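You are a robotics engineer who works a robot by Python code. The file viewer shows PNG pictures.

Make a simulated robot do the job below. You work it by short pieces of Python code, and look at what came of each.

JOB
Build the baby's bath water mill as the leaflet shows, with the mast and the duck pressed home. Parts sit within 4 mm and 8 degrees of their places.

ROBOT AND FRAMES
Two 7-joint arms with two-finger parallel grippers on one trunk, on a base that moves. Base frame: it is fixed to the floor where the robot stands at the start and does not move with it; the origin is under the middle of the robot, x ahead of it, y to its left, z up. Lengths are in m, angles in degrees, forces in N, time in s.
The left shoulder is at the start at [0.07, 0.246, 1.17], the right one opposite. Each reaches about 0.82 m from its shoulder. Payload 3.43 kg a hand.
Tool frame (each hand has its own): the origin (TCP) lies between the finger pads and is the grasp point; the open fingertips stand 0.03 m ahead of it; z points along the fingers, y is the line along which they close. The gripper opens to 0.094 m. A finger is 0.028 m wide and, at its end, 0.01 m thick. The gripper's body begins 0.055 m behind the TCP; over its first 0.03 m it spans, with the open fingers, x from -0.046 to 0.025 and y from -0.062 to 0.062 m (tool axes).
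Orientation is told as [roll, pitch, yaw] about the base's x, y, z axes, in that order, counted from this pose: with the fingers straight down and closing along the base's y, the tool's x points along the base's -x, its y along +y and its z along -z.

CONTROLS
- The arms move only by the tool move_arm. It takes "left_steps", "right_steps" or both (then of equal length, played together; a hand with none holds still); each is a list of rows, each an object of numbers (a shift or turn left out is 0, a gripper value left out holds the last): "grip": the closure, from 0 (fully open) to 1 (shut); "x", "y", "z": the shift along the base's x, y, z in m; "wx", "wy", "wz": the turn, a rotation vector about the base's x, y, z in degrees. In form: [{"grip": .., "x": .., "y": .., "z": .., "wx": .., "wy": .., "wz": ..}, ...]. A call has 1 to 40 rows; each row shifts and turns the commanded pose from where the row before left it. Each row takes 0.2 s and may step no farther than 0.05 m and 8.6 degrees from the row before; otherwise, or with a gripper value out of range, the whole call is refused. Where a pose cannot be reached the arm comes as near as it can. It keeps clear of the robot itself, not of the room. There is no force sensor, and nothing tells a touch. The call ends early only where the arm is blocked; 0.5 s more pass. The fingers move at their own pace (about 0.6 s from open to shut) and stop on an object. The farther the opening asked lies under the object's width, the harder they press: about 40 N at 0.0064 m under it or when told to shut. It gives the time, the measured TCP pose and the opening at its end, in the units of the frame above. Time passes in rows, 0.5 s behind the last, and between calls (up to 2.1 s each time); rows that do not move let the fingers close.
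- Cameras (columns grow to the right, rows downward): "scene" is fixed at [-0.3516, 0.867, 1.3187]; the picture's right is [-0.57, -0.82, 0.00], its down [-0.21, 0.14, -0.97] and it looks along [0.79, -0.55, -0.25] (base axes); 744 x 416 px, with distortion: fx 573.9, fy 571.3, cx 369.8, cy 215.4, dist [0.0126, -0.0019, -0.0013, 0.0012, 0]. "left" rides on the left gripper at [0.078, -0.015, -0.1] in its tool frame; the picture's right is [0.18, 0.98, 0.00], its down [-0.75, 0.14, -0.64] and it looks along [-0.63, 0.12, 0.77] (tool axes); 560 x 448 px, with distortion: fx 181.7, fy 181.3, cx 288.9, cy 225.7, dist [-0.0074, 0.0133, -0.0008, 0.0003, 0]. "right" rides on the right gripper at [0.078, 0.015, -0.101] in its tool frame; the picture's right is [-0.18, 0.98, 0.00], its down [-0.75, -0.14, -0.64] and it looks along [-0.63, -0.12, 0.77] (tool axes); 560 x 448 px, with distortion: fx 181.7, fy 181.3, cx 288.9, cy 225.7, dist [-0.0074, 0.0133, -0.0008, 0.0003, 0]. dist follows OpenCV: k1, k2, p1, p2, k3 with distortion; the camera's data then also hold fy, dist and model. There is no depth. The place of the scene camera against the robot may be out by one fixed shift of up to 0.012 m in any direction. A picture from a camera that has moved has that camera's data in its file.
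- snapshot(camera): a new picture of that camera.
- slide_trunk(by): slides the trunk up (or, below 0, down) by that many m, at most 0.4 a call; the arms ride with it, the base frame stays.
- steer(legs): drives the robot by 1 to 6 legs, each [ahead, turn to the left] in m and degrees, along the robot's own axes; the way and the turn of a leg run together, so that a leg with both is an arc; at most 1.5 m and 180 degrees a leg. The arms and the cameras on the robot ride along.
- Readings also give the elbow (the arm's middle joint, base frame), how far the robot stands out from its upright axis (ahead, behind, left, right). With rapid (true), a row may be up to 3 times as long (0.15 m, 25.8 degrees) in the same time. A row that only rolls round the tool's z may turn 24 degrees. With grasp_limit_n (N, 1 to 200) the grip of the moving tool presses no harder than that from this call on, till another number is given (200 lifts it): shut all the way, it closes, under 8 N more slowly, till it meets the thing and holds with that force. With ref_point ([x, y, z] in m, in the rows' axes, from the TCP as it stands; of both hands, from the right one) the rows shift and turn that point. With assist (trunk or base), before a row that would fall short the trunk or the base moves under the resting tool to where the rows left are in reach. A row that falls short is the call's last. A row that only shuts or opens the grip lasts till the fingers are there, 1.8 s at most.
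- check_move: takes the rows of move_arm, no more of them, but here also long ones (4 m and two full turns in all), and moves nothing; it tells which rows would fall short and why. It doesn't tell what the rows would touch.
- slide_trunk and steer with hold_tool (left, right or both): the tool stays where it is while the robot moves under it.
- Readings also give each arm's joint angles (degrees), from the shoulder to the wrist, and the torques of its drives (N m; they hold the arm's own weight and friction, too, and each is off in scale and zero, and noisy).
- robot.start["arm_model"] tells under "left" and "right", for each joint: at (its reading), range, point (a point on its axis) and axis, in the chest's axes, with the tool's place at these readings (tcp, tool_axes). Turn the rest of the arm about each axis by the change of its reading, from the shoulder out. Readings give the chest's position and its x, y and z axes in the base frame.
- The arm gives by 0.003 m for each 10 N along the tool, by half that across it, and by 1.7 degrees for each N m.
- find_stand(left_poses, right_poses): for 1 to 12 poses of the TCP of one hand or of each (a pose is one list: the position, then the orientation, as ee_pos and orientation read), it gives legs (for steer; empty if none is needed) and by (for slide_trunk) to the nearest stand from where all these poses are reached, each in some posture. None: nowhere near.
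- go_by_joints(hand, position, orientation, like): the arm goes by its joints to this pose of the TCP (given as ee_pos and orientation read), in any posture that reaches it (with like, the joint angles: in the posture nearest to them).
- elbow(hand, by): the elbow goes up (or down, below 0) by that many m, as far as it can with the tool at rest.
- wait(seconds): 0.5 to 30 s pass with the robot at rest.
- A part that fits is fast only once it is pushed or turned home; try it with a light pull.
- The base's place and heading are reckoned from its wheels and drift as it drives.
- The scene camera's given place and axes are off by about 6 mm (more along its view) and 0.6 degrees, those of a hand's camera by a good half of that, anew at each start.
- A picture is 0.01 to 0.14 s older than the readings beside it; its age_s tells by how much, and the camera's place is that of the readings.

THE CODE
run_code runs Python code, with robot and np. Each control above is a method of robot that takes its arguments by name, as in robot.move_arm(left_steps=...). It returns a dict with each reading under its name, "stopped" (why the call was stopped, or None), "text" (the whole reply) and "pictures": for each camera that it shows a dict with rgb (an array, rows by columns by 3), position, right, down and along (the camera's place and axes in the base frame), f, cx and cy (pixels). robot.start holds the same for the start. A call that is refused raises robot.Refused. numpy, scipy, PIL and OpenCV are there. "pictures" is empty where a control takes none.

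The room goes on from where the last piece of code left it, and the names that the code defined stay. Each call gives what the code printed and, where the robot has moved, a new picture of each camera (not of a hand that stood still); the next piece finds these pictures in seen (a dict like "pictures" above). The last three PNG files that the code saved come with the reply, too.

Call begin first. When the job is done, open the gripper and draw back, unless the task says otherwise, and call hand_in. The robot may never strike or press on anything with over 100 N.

Request:
begin()

```text
The code runs in /workdir/runs/start0.
t: 0.0
left_ee_pos: [0.3784, 0.4493, 1.0844]
left_orientation: [0.0, 0.0, 0.0]
left_width: 0.0942
left_joint angles: [160.5, -8.2, -41.9, 116.0, 40.9, -66.3, -33.9]
left_joint torques: [8.27, -3.12, -3.75, -4.54, -0.02, 0.09, 0.09]
left_elbow: [0.189, 0.2258, 1.4373]
right_ee_pos: [0.358, 0.0194, 1.1558]
right_orientation: [-0.1, 0.0, 0.0]
right_width: 0.0941
right_joint angles: [154.1, 9.9, 59.6, 104.7, 126.6, 85.4, -139.2]
right_joint torques: [8.72, 4.43, 6.27, -6.7, -0.09, -0.12, -0.18]
right_elbow: [0.2096, -0.2712, 1.4224]
trunk travel left (down, up): [-0.75, 0.09]
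robot x, y, heading: [0.0045, -0.0013, -0.4]
stands out: [0.436, 0.272, 0.511, 0.336]
chest position: [-0.0006, 0.0002, 1.1709]
chest axes: [[1.0, 0.0, -0.0001], [0.0, 1.0, -0.0001], [0.0001, 0.0001, 1.0]]
at 0 s; pictures: scene, right, left
```

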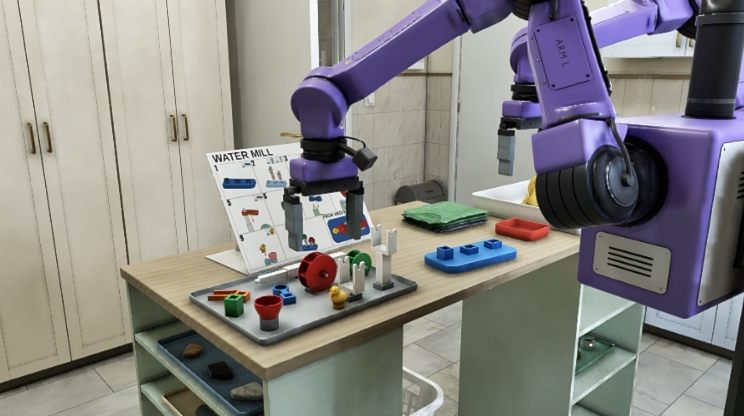

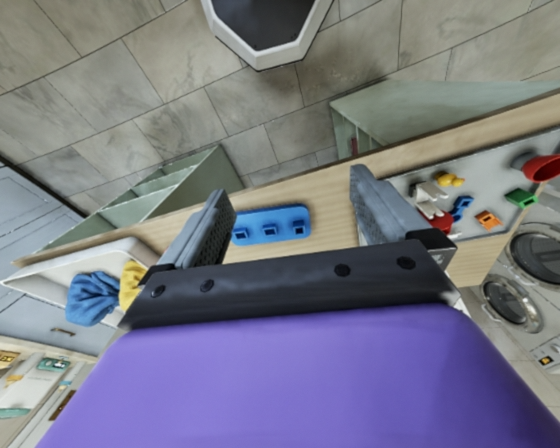

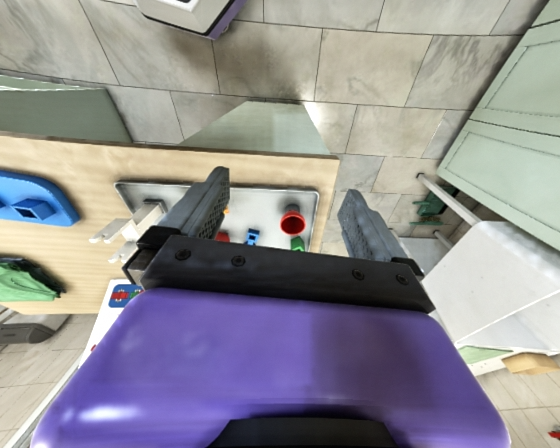

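```python
import numpy as np, cv2
from PIL import Image
print(robot.start.keys())
for k,v in robot.start.items():
    if k not in ('pictures','text'): print(k, v)
P=robot.start['pictures']
for c in P:
    print(c,{k:(v if k!='rgb' else v.shape) for k,v in P[c].items()})
def crop(pic,x0,y0,x1,y1,s,name):
    im=pic['rgb'] if isinstance(pic,dict) else pic
    im=np.ascontiguousarray(im[y0:y1,x0:x1])
    im=cv2.resize(im,None,fx=s,fy=s,interpolation=cv2.INTER_CUBIC)
    Image.fromarray(im).save(name)
crop(P['scene'],180,140,440,360,5,'a.png')
crop(P['scene'],390,170,610,300,5,'b.png')
```

```text
dict_keys(['stopped', 'text', 't', 'left_ee_pos', 'left_orientation', 'left_width', 'left_joint angles', 'left_joint torques', 'left_elbow', 'right_ee_pos', 'right_orientation', 'right_width', 'right_joint angles', 'right_joint torques', 'right_elbow', 'trunk travel left (down, up)', 'robot x, y, heading', 'stands out', 'chest position', 'chest axes', 'pictures', 'arm_model'])
stopped None
t 0.0
left_ee_pos [0.3784, 0.4493, 1.0844]
left_orientation [0.0, 0.0, 0.0]
left_width 0.0942
left_joint angles [160.5, -8.2, -41.9, 116.0, 40.9, -66.3, -33.9]
left_joint torques [8.27, -3.12, -3.75, -4.54, -0.02, 0.09, 0.09]
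left_elbow [0.189, 0.2258, 1.4373]
right_ee_pos [0.358, 0.0194, 1.1558]
right_orientation [-0.1, 0.0, 0.0]
right_width 0.0941
right_joint angles [154.1, 9.9, 59.6, 104.7, 126.6, 85.4, -139.2]
right_joint torques [8.72, 4.43, 6.27, -6.7, -0.09, -0.12, -0.18]
right_elbow [0.2096, -0.2712, 1.4224]
trunk travel left (down, up) [-0.75, 0.09]
robot x, y, heading [0.0045, -0.0013, -0.4]
stands out [0.436, 0.272, 0.511, 0.336]
chest position [-0.0006, 0.0002, 1.1709]
chest axes [[1.0, 0.0, -0.0001], [0.0, 1.0, -0.0001], [0.0001, 0.0001, 1.0]]
arm_model {'left': {'at': [160.54, -8.2, -41.92, 116.01, 40.85, -66.3, -33.86], 'range': [[-66.0, 170.0], [-23.0, 147.0], [-147.0, 147.0], [2.0, 144.0], [-164.0, 164.0], [-164.0, 164.0], [-172.0, 172.0]], 'point': [[0.0699, 0.1769, 0.0001], [0.0699, 0.2462, 0.0001], [0.0985, 0.2338, 0.0812], [0.1871, 0.2244, 0.2656], [0.2605, 0.2995, 0.2295], [0.3775, 0.4489, 0.1041], [0.3775, 0.449, 0.0491]], 'axis': [[0.0, -1.0, -0.0001], [-0.9429, 0.0, 0.333], [-0.3296, 0.1427, -0.9333], [-0.5946, 0.7365, 0.3226], [-0.5146, -0.6569, 0.5511], [0.482, -0.7193, 0.5002], [-0.0006, -0.0003, 1.0]], 'slides': [False, False, False, False, False, False, False], 'tcp': [0.3776, 0.449, -0.0859], 'tool_axes': [[-1.0, 0.0002, -0.0006], [0.0002, 1.0, 0.0003], [0.0006, 0.0003, -1.0]]}, 'right': {'at': [154.07, 9.89, 59.6, 104.69, 126.6, 85.41, -139.22], 'range': [[-66.0, 170.0], [-23.0, 147.0], [-147.0, 147.0], [2.0, 144.0], [-164.0, 164.0], [-164.0, 164.0], [-172.0, 172.0]], 'point': [[0.0699, -0.1772, 0.0001], [0.0699, -0.2464, 0.0], [0.1073, -0.2613, 0.077], [0.21, -0.2709, 0.254], [0.2684, -0.1768, 0.2456], [0.3579, 0.02, 0.1751], [0.3579, 0.02, 0.1201]], 'axis': [[0.0, -1.0, -0.0001], [0.8993, 0.0, -0.4372], [0.4308, -0.1718, 0.886], [-0.7377, 0.4985, 0.4553], [0.3936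, 0.8655, -0.3098], [-0.5653, 0.6559, -0.5001], [0.0002, 0.0003, -1.0]], 'slides': [False, False, False, False, False, False, False], 'tcp': [0.358, 0.0201, -0.0149], 'tool_axes': [[-1.0, 0.0002, -0.0002], [0.0002, 1.0, 0.0003], [0.0002, 0.0003, -1.0]]}}
scene {'position': array([-0.3516,  0.867 ,  1.3187]), 'right': array([-0.5731, -0.8195,  0.    ]), 'down': array([-0.2062,  0.1442, -0.9678]), 'along': array([ 0.7931, -0.5547, -0.2517]), 'f': 573.9, 'cx': 369.8, 'cy': 215.4, 'fy': 571.3, 'dist': array([ 0.0126, -0.0019, -0.0013,  0.0012,  0.    ]), 'model': 'radial', 'age_s': 0.062, 'rgb': (416, 744, 3)}
right {'position': array([0.2826, 0.0347, 1.2558]), 'right': array([ 0.1847,  0.9828, -0.0021]), 'down': array([ 0.7527, -0.1402,  0.6433]), 'along': array([ 0.6319, -0.1204, -0.7657]), 'f': 181.7, 'cx': 288.9, 'cy': 225.7, 'fy': 181.3, 'dist': array([-0.0074,  0.0133, -0.0008,  0.0003,  0.    ]), 'model': 'radial', 'age_s': 0.032, 'rgb': (448, 560, 3)}
left {'position': array([0.2998, 0.4346, 1.1844]), 'right': array([-1.834e-01,  9.830e-01,  6.000e-04]), 'down': array([0.7529, 0.1401, 0.643 ]), 'along': array([ 0.6321,  0.1183, -0.7658]), 'f': 181.7, 'cx': 288.9, 'cy': 225.7, 'fy': 181.3, 'dist': array([-0.0074,  0.0133, -0.0008,  0.0003,  0.    ]), 'model': 'radial', 'age_s': 0.053, 'rgb': (448, 560, 3)}
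at 0 s; pictures: a.png, b.png
```

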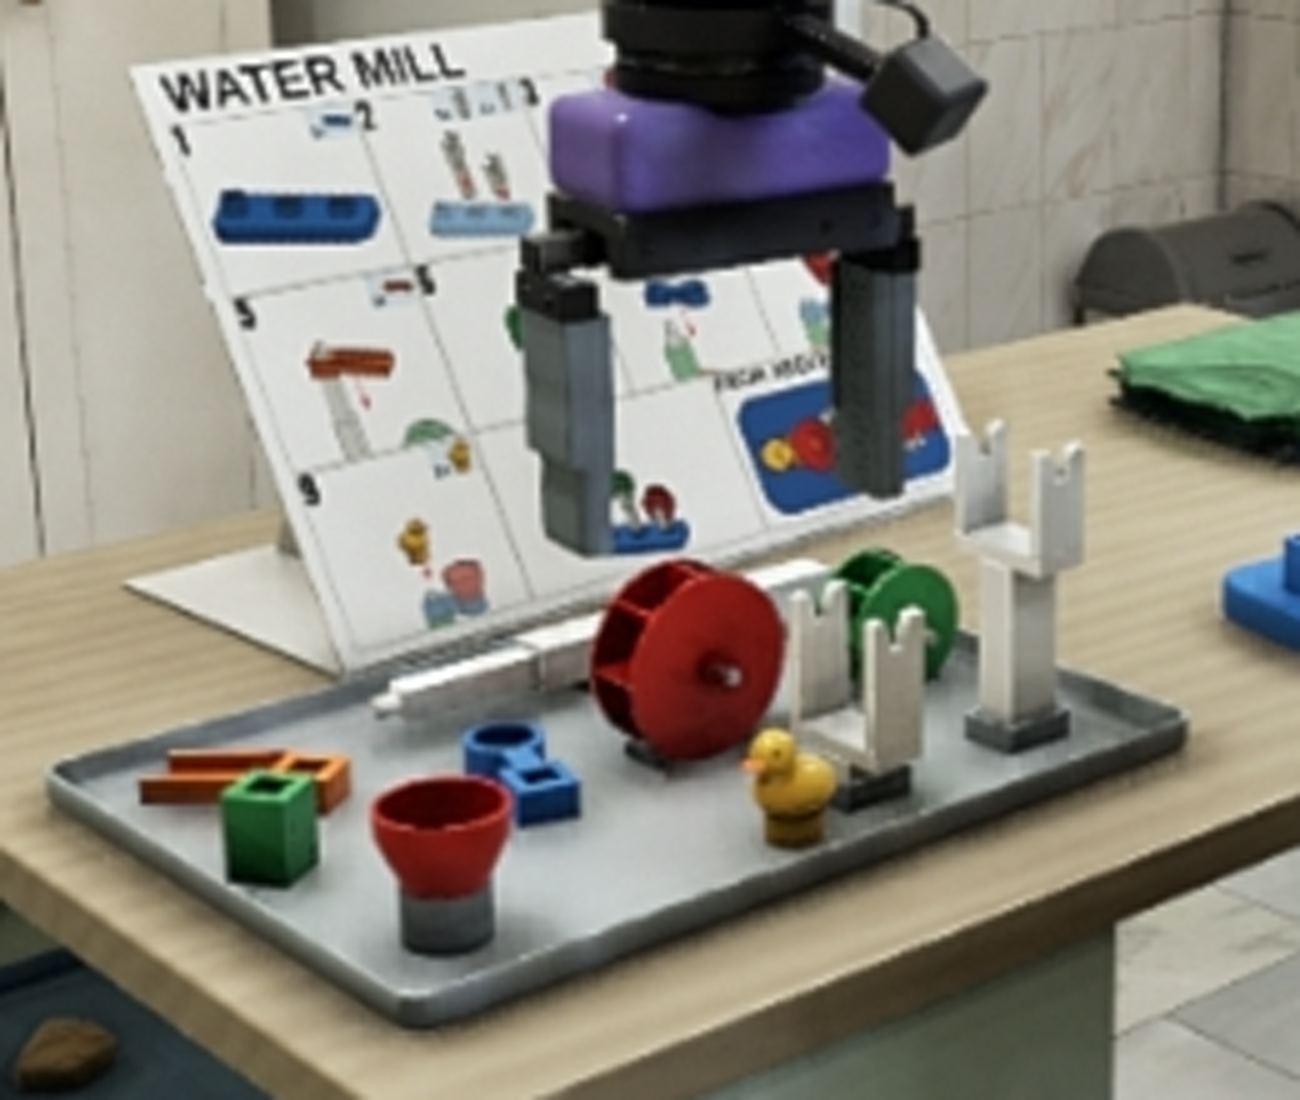

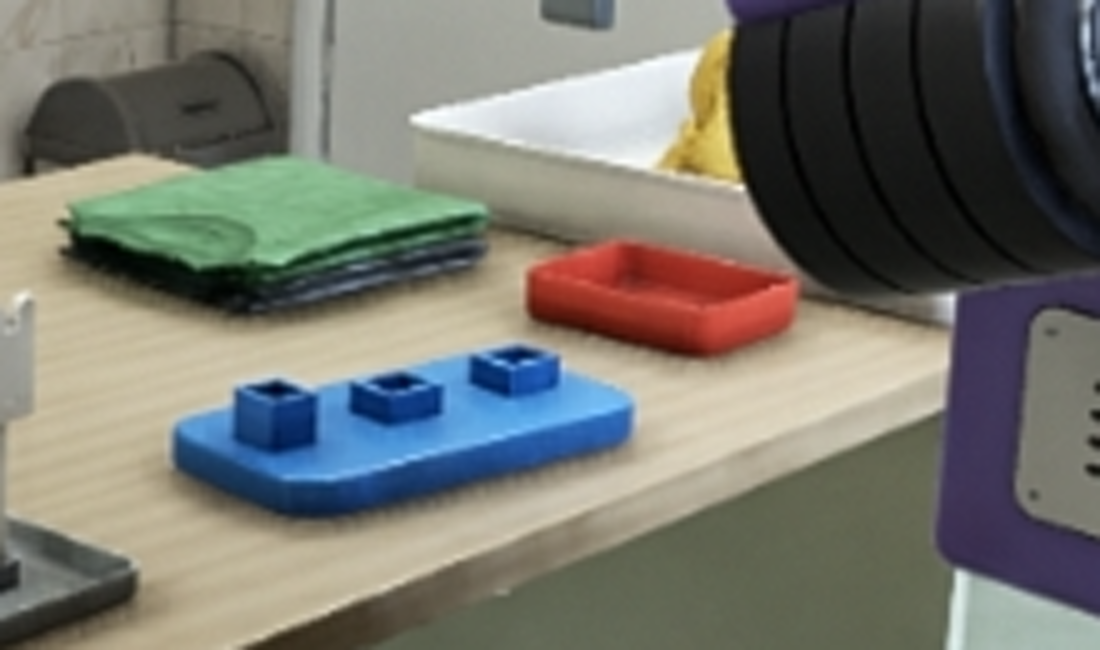

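```python
from scipy.spatial.transform import Rotation as Rot
R0=np.diag([-1.,1,-1])
def o2R(o): return Rot.from_euler('xyz',o,degrees=True).as_matrix()@R0
def R2o(R): return Rot.from_matrix(R@R0.T).as_euler('xyz',degrees=True)
def Kof(p): return np.array([[p['f'],0,p['cx']],[0,p.get('fy',p['f']),p['cy']],[0,0,1]])
def camR(p):
    M=np.stack([p['right'],p['down'],p['along']],1)
    U,S,Vt=np.linalg.svd(M); return U@Vt
def ray(p,uv):
    n=cv2.undistortPoints(np.array([[uv]],float),Kof(p),np.array(p['dist'],float))[0,0]
    d=camR(p)@np.array([n[0],n[1],1]); return np.array(p['position'],float),d/np.linalg.norm(d)
def proj(p,X):
    X=np.atleast_2d(np.array(X,float)); Xc=(X-p['position'])@camR(p)
    uv,_=cv2.projectPoints(Xc,np.zeros(3),np.zeros(3),Kof(p),np.array(p['dist'],float)); return uv[:,0]
def onz(p,uv,z):
    o,d=ray(p,uv); return o+d*(z-o[2])/d[2]
def tri(obs):
    A=np.zeros((3,3));b=np.zeros(3);rs=[]
    for p,uv in obs:
        o,d=ray(p,uv);M=np.eye(3)-np.outer(d,d);A+=M;b+=M@o;rs.append((o,M))
    X=np.linalg.solve(A,b)
    return X,[round(float(np.linalg.norm(M@(X-o))),4) for o,M in rs]
np.set_printoptions(precision=4,suppress=True,linewidth=160)
print('corner',tri([(P['scene'],(265,369)),(P['left'],(338,156))]))
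print('funnel',tri([(P['scene'],(268.5,301)),(P['left'],(292,222))]))
print('mid socket',tri([(P['scene'],(469,247)),(P['right'],(269,230))]))
print('left socket',tri([(P['scene'],(445,248)),(P['right'],(299,229)),(P['left'],(25,211))]))
print('right socket',tri([(P['scene'],(493,241)),(P['right'],(240,234))]))
zt=tri([(P['scene'],(265,369)),(P['left'],(338,156))])[0][2]
for n,uv in dict(farleft=(120,268),leafBL=(249,275),leafBR=(376,237),trayNL=(262,344),trayFL=(190,297),trayNR=(418,286)).items(): print(n,onz(P['scene'],uv,zt))
```

```text
corner (array([0.394 , 0.5409, 0.864 ]), [0.0021, 0.0021])
funnel (array([0.5067, 0.4799, 0.9233]), [0.0013, 0.0013])
mid socket (array([ 0.5812, -0.0744,  0.901 ]), [0.0008, 0.0008])
left socket (array([0.5815, 0.0039, 0.9111]), [0.0022, 0.0008, 0.0029])
right socket (array([ 0.579 , -0.1529,  0.9029]), [0.0005, 0.0005])
farleft [1.0134 0.6204 0.864 ]
leafBL [0.7987 0.3938 0.864 ]
leafBR [ 0.8774 -0.0133  0.864 ]
trayNL [0.4756 0.5105 0.864 ]
trayFL [0.7481 0.5437 0.864 ]
trayNR [0.5296 0.1253 0.864 ]
at 0 s; pictures: none, as the robot has not moved
```

```python
S={'last':robot.start}
def upd(r):
    if r.get('stopped'): print('STOPPED:',r['stopped'])
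    S['last']=r; return r
def pose(h,r=None):
    r=r or S['last']; return np.array(r[h+'_ee_pos']),o2R(r[h+'_orientation'])
def mkrows(p0,Ra,p1,Rb,step=0.04,astep=8.0,grip=None,n=None):
    dp=np.array(p1,float)-p0; rv=Rot.from_matrix(Rb@Ra.T).as_rotvec(degrees=True)
    n=n or max(1,int(np.ceil(np.linalg.norm(dp)/step)),int(np.ceil(np.linalg.norm(rv)/astep)))
    rows=[]
    for i in range(n):
        d=dict(x=dp[0]/n,y=dp[1]/n,z=dp[2]/n,wx=rv[0]/n,wy=rv[1]/n,wz=rv[2]/n)
        d={k:float(v) for k,v in d.items()}
        if grip is not None: d['grip']=float(grip)
        rows.append(d)
    return rows
def st(h,r=None):
    r=r or S['last']
    print(h,'t',r['t'],'pos',r[h+'_ee_pos'],'ori',r[h+'_orientation'],'w',r[h+'_width'],'q',r[h+'_joint angles'],'chest',r['chest position'])
def mv(h,rows,**kw):
    r=None
    for i in range(0,len(rows),40):
        r=upd(robot.move_arm(**{h+'_steps':rows[i:i+40]},**kw))
        if r.get('stopped'): break
    return r
def goto(h,p=None,o=None,step=0.04,astep=8.0,grip=None,quiet=False,**kw):
    p0,Ra=pose(h)
    p=p0 if p is None else np.array(p,float)
    Rb=Ra if o is None else (np.array(o) if np.ndim(o)==2 else o2R(o))
    r=mv(h,mkrows(p0,Ra,p,Rb,step,astep,grip),**kw)
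    if not quiet: st(h)
    return r
def chk(h,p,o):
    p0,Ra=pose(h); Rb=(np.array(o) if np.ndim(o)==2 else o2R(o))
    r=robot.check_move(**{h+'_steps':mkrows(p0,Ra,p,Rb)}); print(r['text']); return r
PICS={}
def snap(c,name=None):
    r=robot.snapshot(camera=c); p=r['pictures'][c]
    if 'left_ee_pos' in r: S['last']=r
    if c!='scene': p['tool']=pose(c)
    if name: PICS[name]=p
    return p
chk('left',[0.62,0.22,1.15],[0,-45,0])
r=goto('left',[0.62,0.22,1.15],[0,-45,0])
print(r['text'])
```

```text
every row is in reach
left t 2.6 pos [0.6186, 0.2197, 1.1492] ori [-0.1, -44.9, -0.1] w 0.0942 q [162.0, -15.5, -6.0, 104.3, 51.1, -20.3, -28.4] chest [-0.0007, 0.0003, 1.171]
t: 2.6
left_ee_pos: [0.6186, 0.2197, 1.1492]
left_orientation: [-0.1, -44.9, -0.1]
left_width: 0.0942
left_joint angles: [162.0, -15.5, -6.0, 104.3, 51.1, -20.3, -28.4]
left_joint torques: [11.5, 2.65, -3.6, -5.47, 0.01, 0.51, 0.07]
left_elbow: [0.1836, 0.1725, 1.4264]
right_ee_pos: [0.3579, 0.0196, 1.1557]
right_orientation: [-0.1, 0.0, 0.0]
right_width: 0.0941
right_joint angles: [154.0, 9.8, 59.6, 104.7, 126.6, 85.4, -139.2]
right_joint torques: [8.43, 4.55, 6.1, -6.75, -0.07, -0.13, -0.13]
right_elbow: [0.2096, -0.2712, 1.4224]
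left joints allow a turn about the tool's z of: [240.0, -20.0]
trunk travel left (down, up): [-0.75, 0.09]
robot x, y, heading: [0.0045, -0.0013, -0.4]
stands out: [0.65, 0.272, 0.313, 0.336]
chest position: [-0.0007, 0.0003, 1.171]
chest axes: [[1.0, 0.0, 0.0], [0.0, 1.0, -0.0002], [0.0, 0.0002, 1.0]]
at 3 s; pictures: scene, left
```

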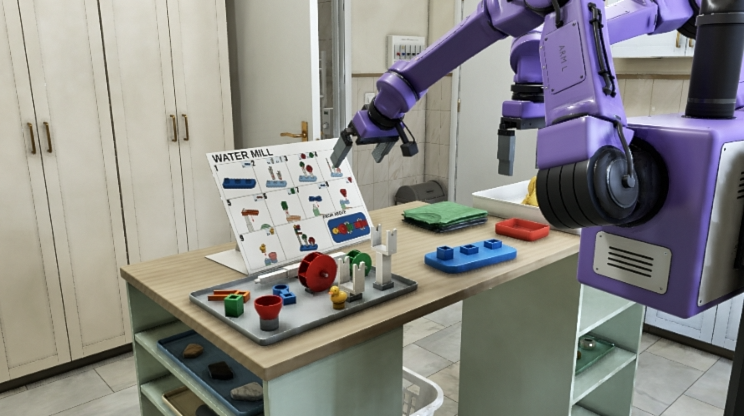

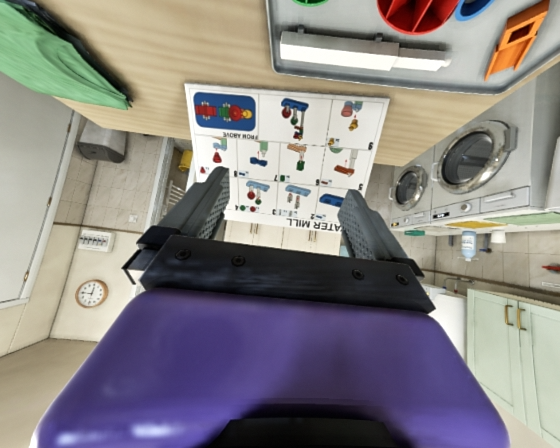

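```python
L=seen['left'];Sc=seen['scene']
PICS['L1']=L;PICS['S1']=Sc
cBL=tri([(Sc,(249,274)),(L,(389,98))]);cBR=tri([(Sc,(375,236)),(L,(185,84))]);print(cBL,cBR)
print(tri([(Sc,(206,153)),(L,(352,231))]))
im=L['rgb'][::-1,::-1]
crop(im,160,205,390,375,6,'a.png')
crop(Sc,200,135,380,280,7,'b.png')
```

```text
(array([0.7909, 0.3971, 0.8697]), [0.0003, 0.0003]) (array([ 0.8676, -0.0023,  0.8713]), [0.0005, 0.0005])
(array([0.9403, 0.4228, 1.1195]), [0.0063, 0.0063])
at 3 s; pictures: a.png, b.png
```

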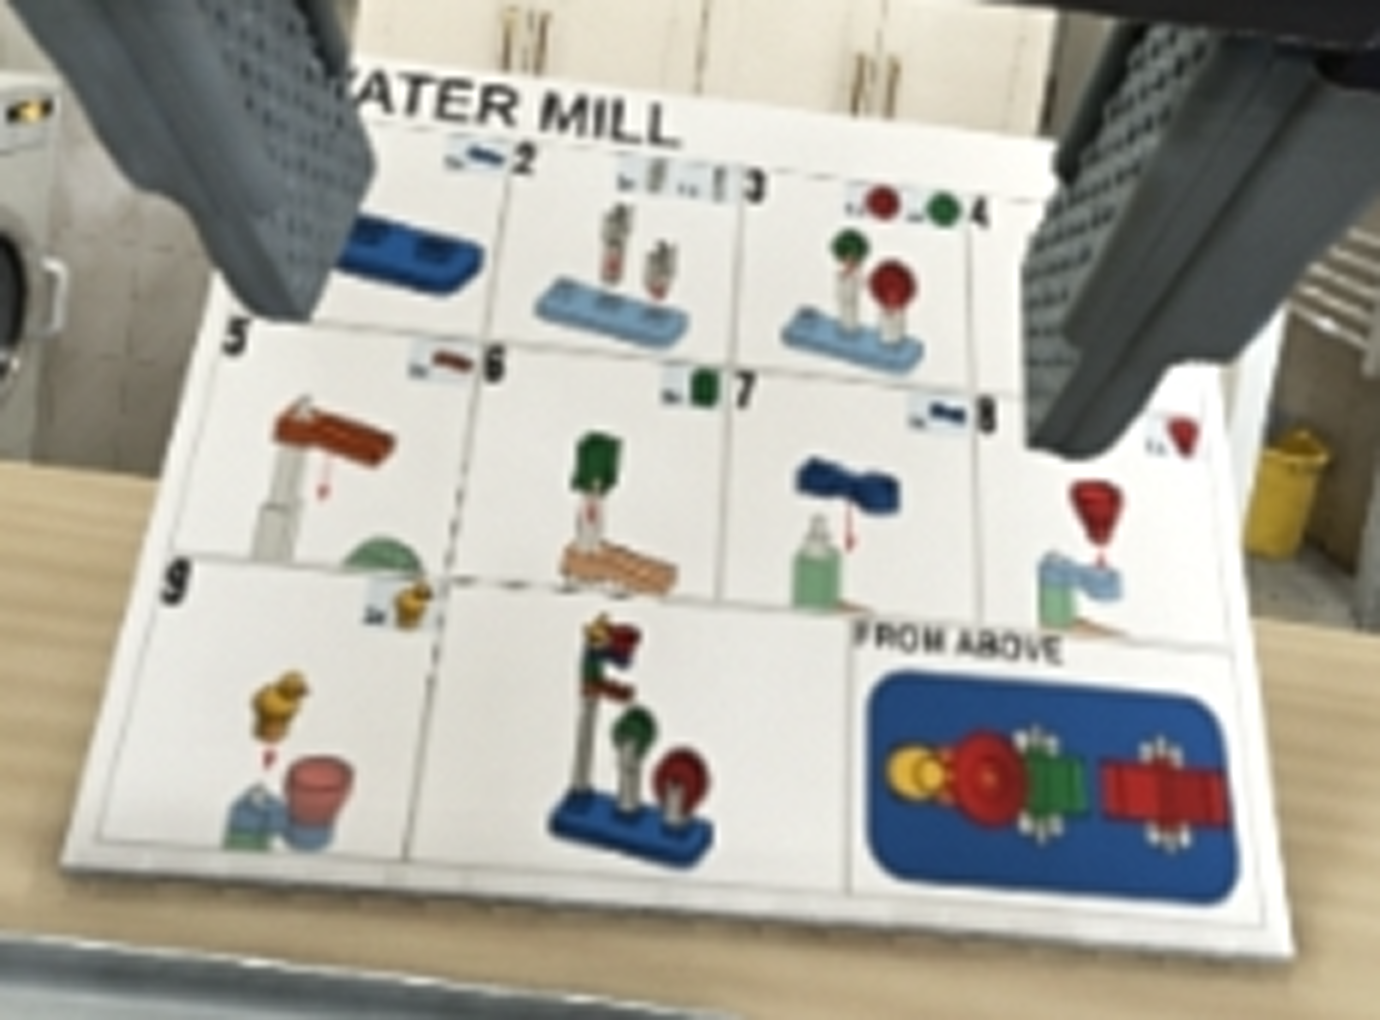

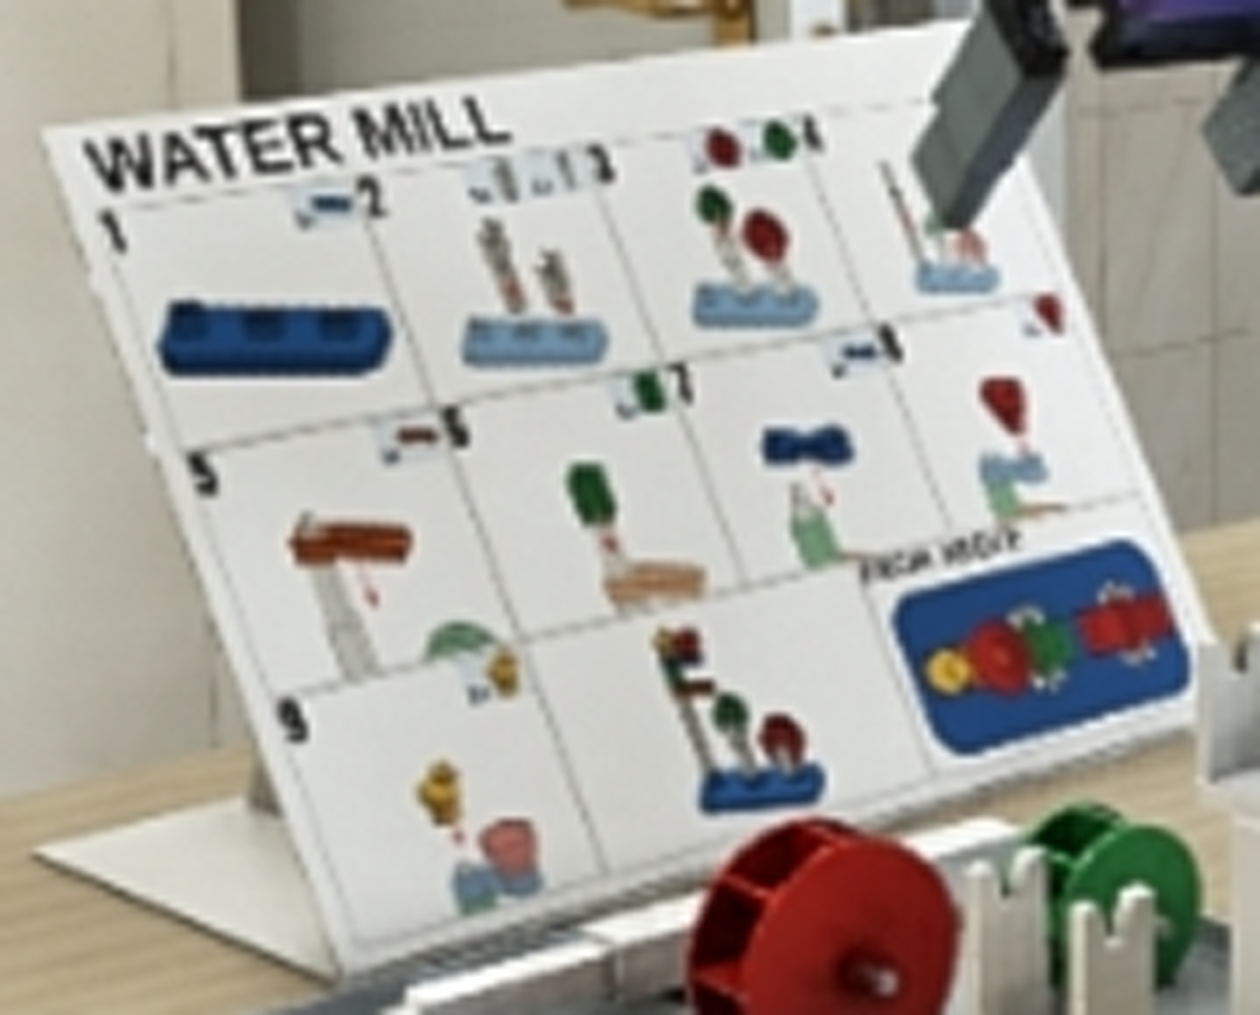

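```python
BL=cBL[0];BR=cBR[0];eu=(BR-BL)/np.linalg.norm(BR-BL);eb=np.array([-eu[1],eu[0],0])
o,d=ray(Sc,(206,153));t=((BL-o)@eu)/(d@eu);TL=o+t*d;print(TL,np.linalg.norm(TL-BL))
ev=(TL-BL)/np.linalg.norm(TL-BL);nl=np.cross(eu,ev);print(eu,ev,nl)
def rect(p,org,eu,ev,u0,u1,v0,v1,res):
    us=np.arange(u0,u1,res);vs=np.arange(v1,v0,-res)
    U,V=np.meshgrid(us,vs);X=org+U[...,None]*eu+V[...,None]*ev
    uv=proj(p,X.reshape(-1,3)).reshape(U.shape+(2,)).astype(np.float32)
    return cv2.remap(p['rgb'],uv[...,0],uv[...,1],cv2.INTER_CUBIC)
def save(im,n): Image.fromarray(im).save(n)
def leafpose(u,v,dist,pitch):
    R=o2R([0,pitch,11]);c=BL+u*eu+v*ev
    dirn=R@np.array([-np.sin(np.radians(15)),0,np.cos(np.radians(15))])
    cam=c-dirn*dist
    tcp=cam-R@np.array([0.078,-0.015,-0.1])
    tips=[tcp+R@np.array([a,b,0.03]) for a in(-.014,.014) for b in (-.057,.057)]
    return tcp,R,min((t-BL)@nl for t in tips),cam
for a in [(0.1,0.2,0.2,-50),(0.3,0.2,0.2,-50),(0.1,0.08,0.2,-35),(0.3,0.08,0.2,-35)]:
    t,R,c,cam=leafpose(*a);print(t,c,cam)
```

```text
[0.933  0.4254 1.1269] 0.2952198569913066
[ 0.1885 -0.9821  0.0039] [0.4814 0.0959 0.8712] [-0.856  -0.1623  0.4909]
[0.8497 0.3224 1.1244] 0.054534755830068116 [0.7281 0.2835 1.1289]
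[0.8874 0.1259 1.1252] 0.054534755830068185 [0.7658 0.087  1.1297]
[0.814  0.3152 1.0312] 0.03942574761668374 [0.6979 0.2773 1.0684]
[0.8517 0.1188 1.032 ] 0.039425747616683694 [0.7356 0.0809 1.0692]
at 3 s; pictures: none, as the robot has not moved
```

```python
for i,a in enumerate([(0.1,0.2,0.22,-50),(0.3,0.2,0.23,-50),(0.3,0.08,0.215,-35),(0.1,0.08,0.215,-35)]):
    t,R,c,cam=leafpose(*a)
    goto('left',t,R); snap('left','leaf%d'%i)
save(np.hstack([rect(PICS['leaf0'],BL,eu,ev,0,0.203,0.09,0.295,0.00025),rect(PICS['leaf1'],BL,eu,ev,0.203,0.406,0.09,0.295,0.00025)]),'a.png')
save(np.hstack([rect(PICS['leaf3'],BL,eu,ev,0,0.203,0.0,0.19,0.00025),rect(PICS['leaf2'],BL,eu,ev,0.203,0.406,0.0,0.19,0.00025)]),'b.png')
```

```text
left t 4.8 pos [0.8317, 0.3183, 1.1338] ori [0.1, -50.1, 10.8] w 0.0942 q [104.4, -0.5, -35.2, 14.9, 43.4, -49.1, 17.4] chest [-0.0013, 0.0001, 1.1705]
left t 5.6 pos [0.8331, 0.2887, 1.134] ori [0.1, -50.1, 10.9] w 0.0942 q [103.2, -2.7, -37.2, 12.3, 43.0, -50.8, 22.5] chest [0.0009, 0.0007, 1.1696]
left t 6.4 pos [0.8336, 0.281, 1.1293] ori [0.6, -49.7, 11.1] w 0.0942 q [101.5, -2.9, -41.3, 9.4, 45.7, -52.8, 25.5] chest [0.0003, 0.0007, 1.1685]
left t 7.7 pos [0.8005, 0.3132, 1.0391] ori [-0.1, -34.9, 11.0] w 0.0942 q [98.6, 0.6, -30.4, 13.6, 43.9, -60.9, 20.9] chest [-0.0001, -0.0001, 1.1705]
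at 8 s; pictures: scene, left, a.png, b.png
```

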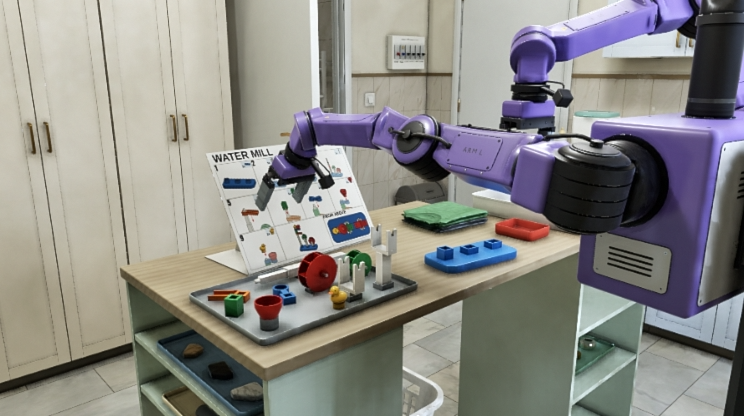

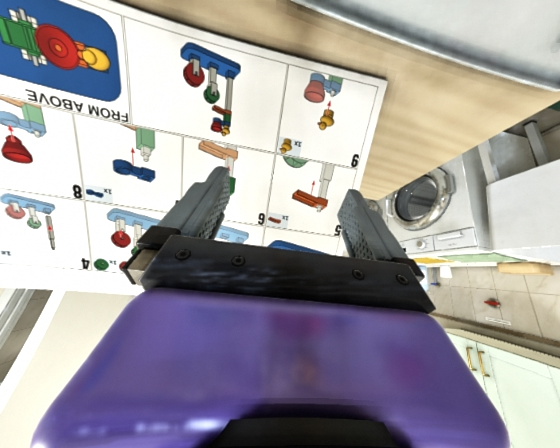

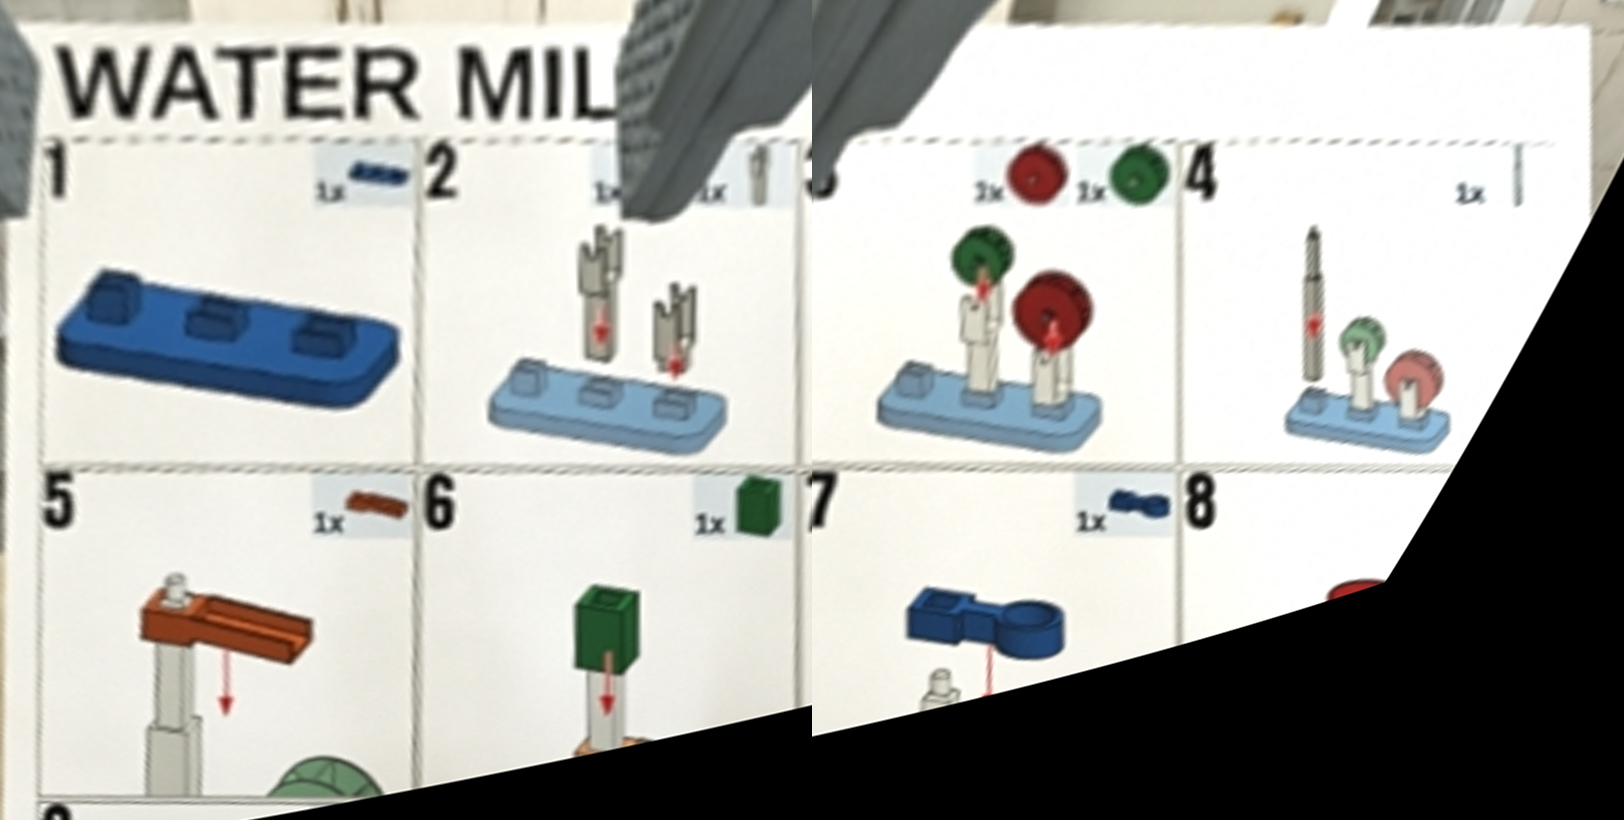

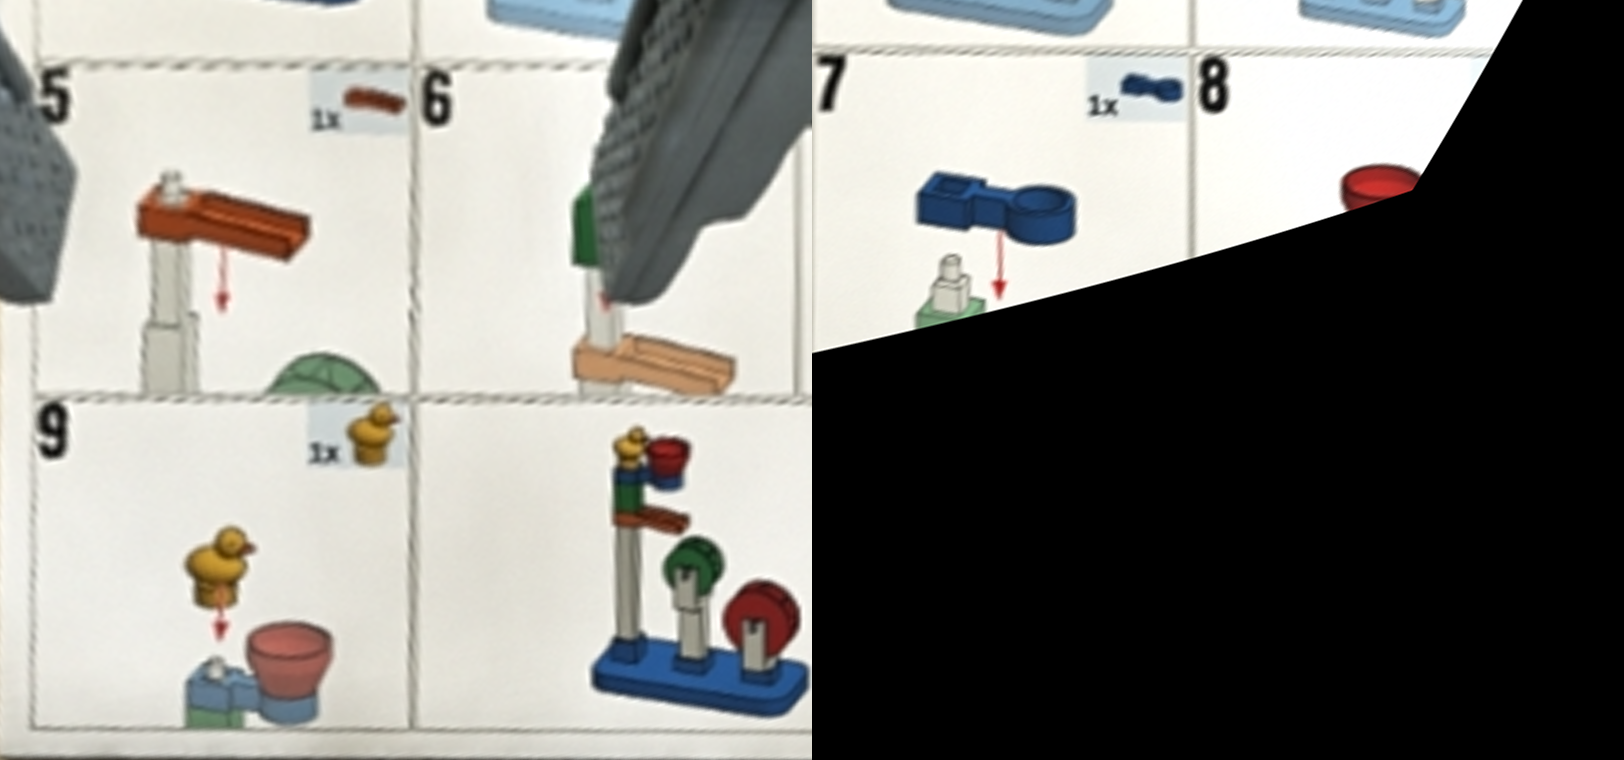

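```python
goto('left',[0.76,0.3,1.06],[0,-35,11])
chk('left',[0.775,0.16,1.06],[0,-40,0])
goto('left',[0.775,0.16,1.06],[0,-40,0]); snap('left','leaf4')
save(rect(PICS['leaf3'],BL,eu,ev,0.09,0.406,0.0,0.27,0.00025),'a.png')
save(rect(PICS['leaf4'],BL,eu,ev,0.09,0.406,0.0,0.19,0.0002),'b.png')
```

```text
left t 8.6 pos [0.7614, 0.3008, 1.0592] ori [-0.2, -34.9, 11.1] w 0.0942 q [119.1, -9.9, -26.9, 51.7, 44.6, -44.9, 5.9] chest [-0.0001, 0.0002, 1.1706]
every row is in reach
left t 10.0 pos [0.7762, 0.1594, 1.0611] ori [0.2, -39.9, -0.3] w 0.0942 q [119.8, -17.0, -15.3, 50.0, 33.0, -37.5, 8.7] chest [-0.0001, -0.0006, 1.1697]
at 10 s; pictures: scene, left, a.png, b.png
```

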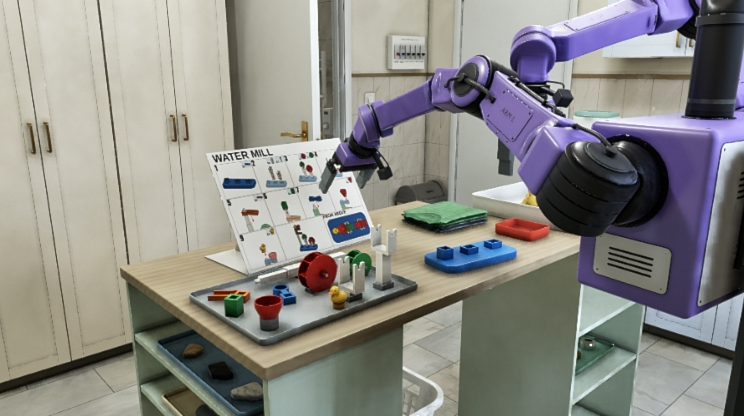

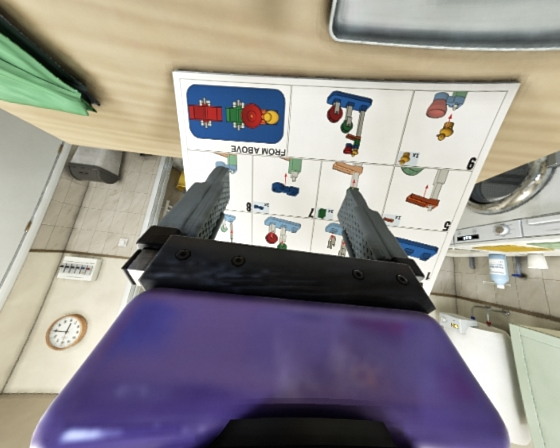

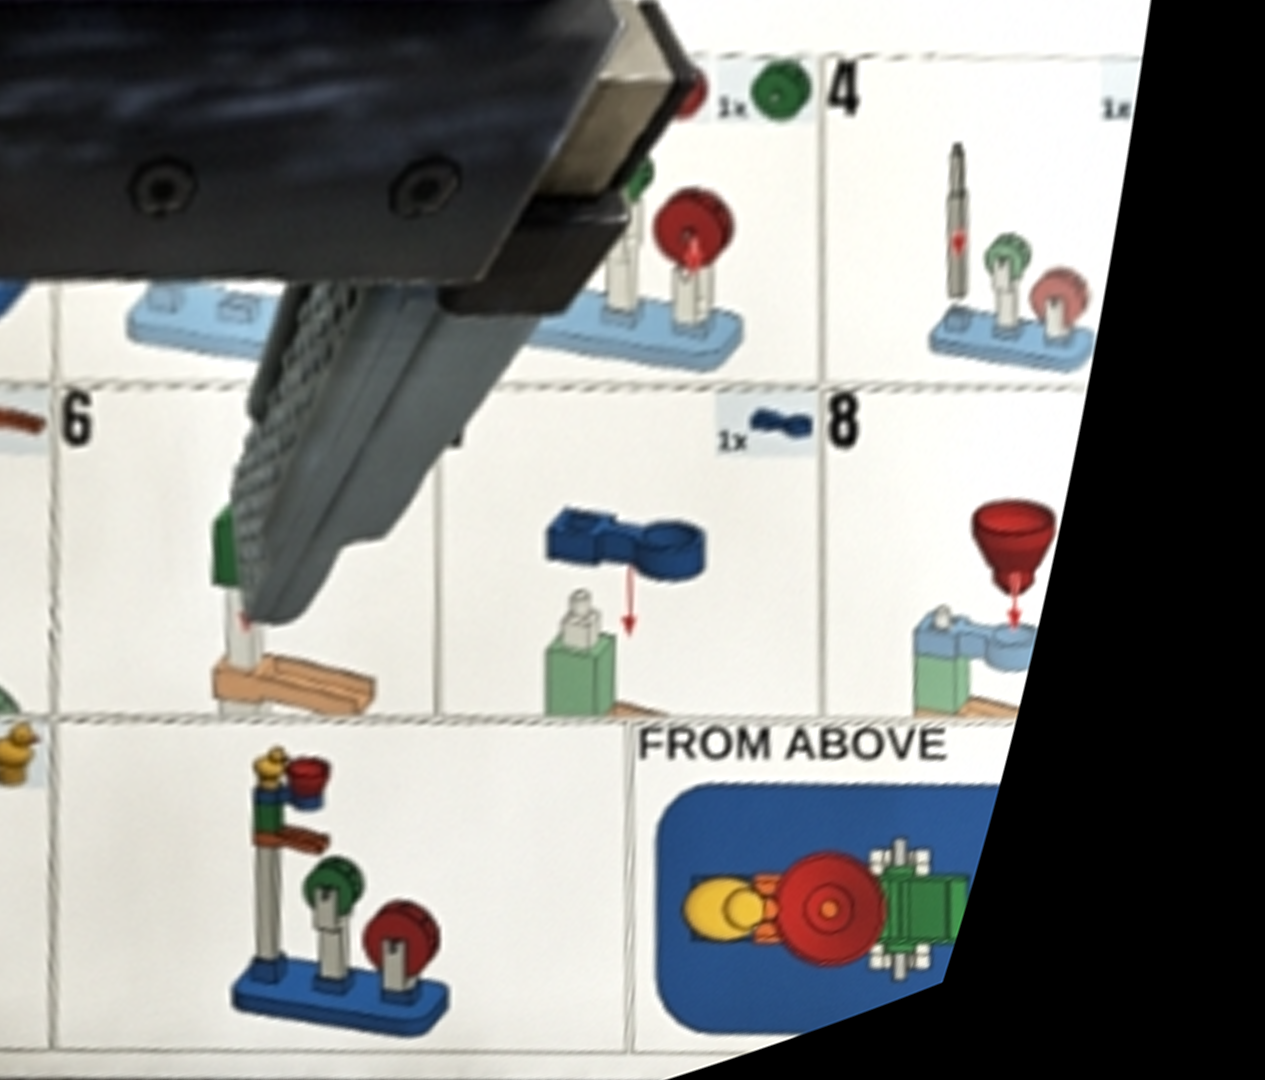

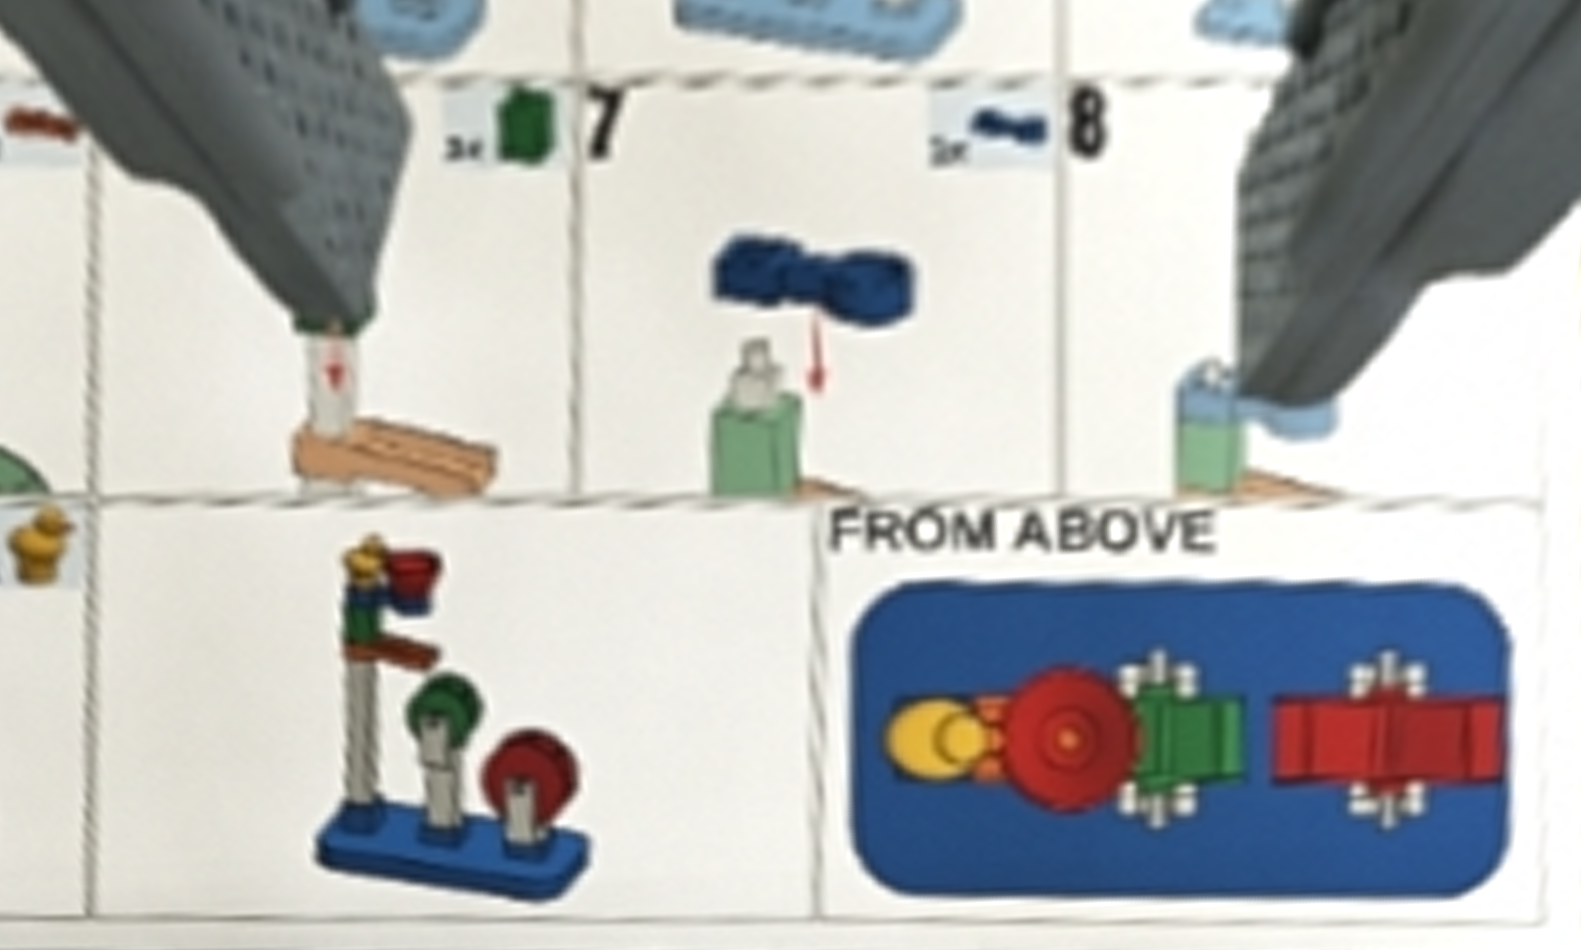

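```python
goto('left',[0.66,0.22,1.09],[0,-10,0]); snap('left','t0')
goto('left',[0.66,0.42,1.05],[0,0,0]); snap('left','t1')
def top(p,x0,x1,y0,y1,z,res):
    # view from above: up=+x, right=-y
    return rect(p,np.array([0,0,z]),np.array([0,-1.,0]),np.array([1.,0,0]),-y1,-y0,x0,x1,res)
save(top(PICS['t0'],0.44,0.82,0.08,0.58,0.87,0.0004),'a.png')
save(top(PICS['t1'],0.44,0.82,0.08,0.58,0.87,0.0004),'b.png')
```

```text
left t 11.3 pos [0.6591, 0.2199, 1.0901] ori [0.0, -10.4, -0.2] w 0.0942 q [133.9, -9.7, -10.0, 62.1, 36.0, -73.9, 15.8] chest [-0.0001, -0.0001, 1.1697]
left t 13.1 pos [0.661, 0.419, 1.0516] ori [0.0, 0.2, 0.3] w 0.0942 q [111.1, 14.1, -11.0, 26.0, 37.2, -102.3, 14.7] chest [-0.0003, -0.0009, 1.1697]
at 13 s; pictures: scene, left, a.png, b.png
```

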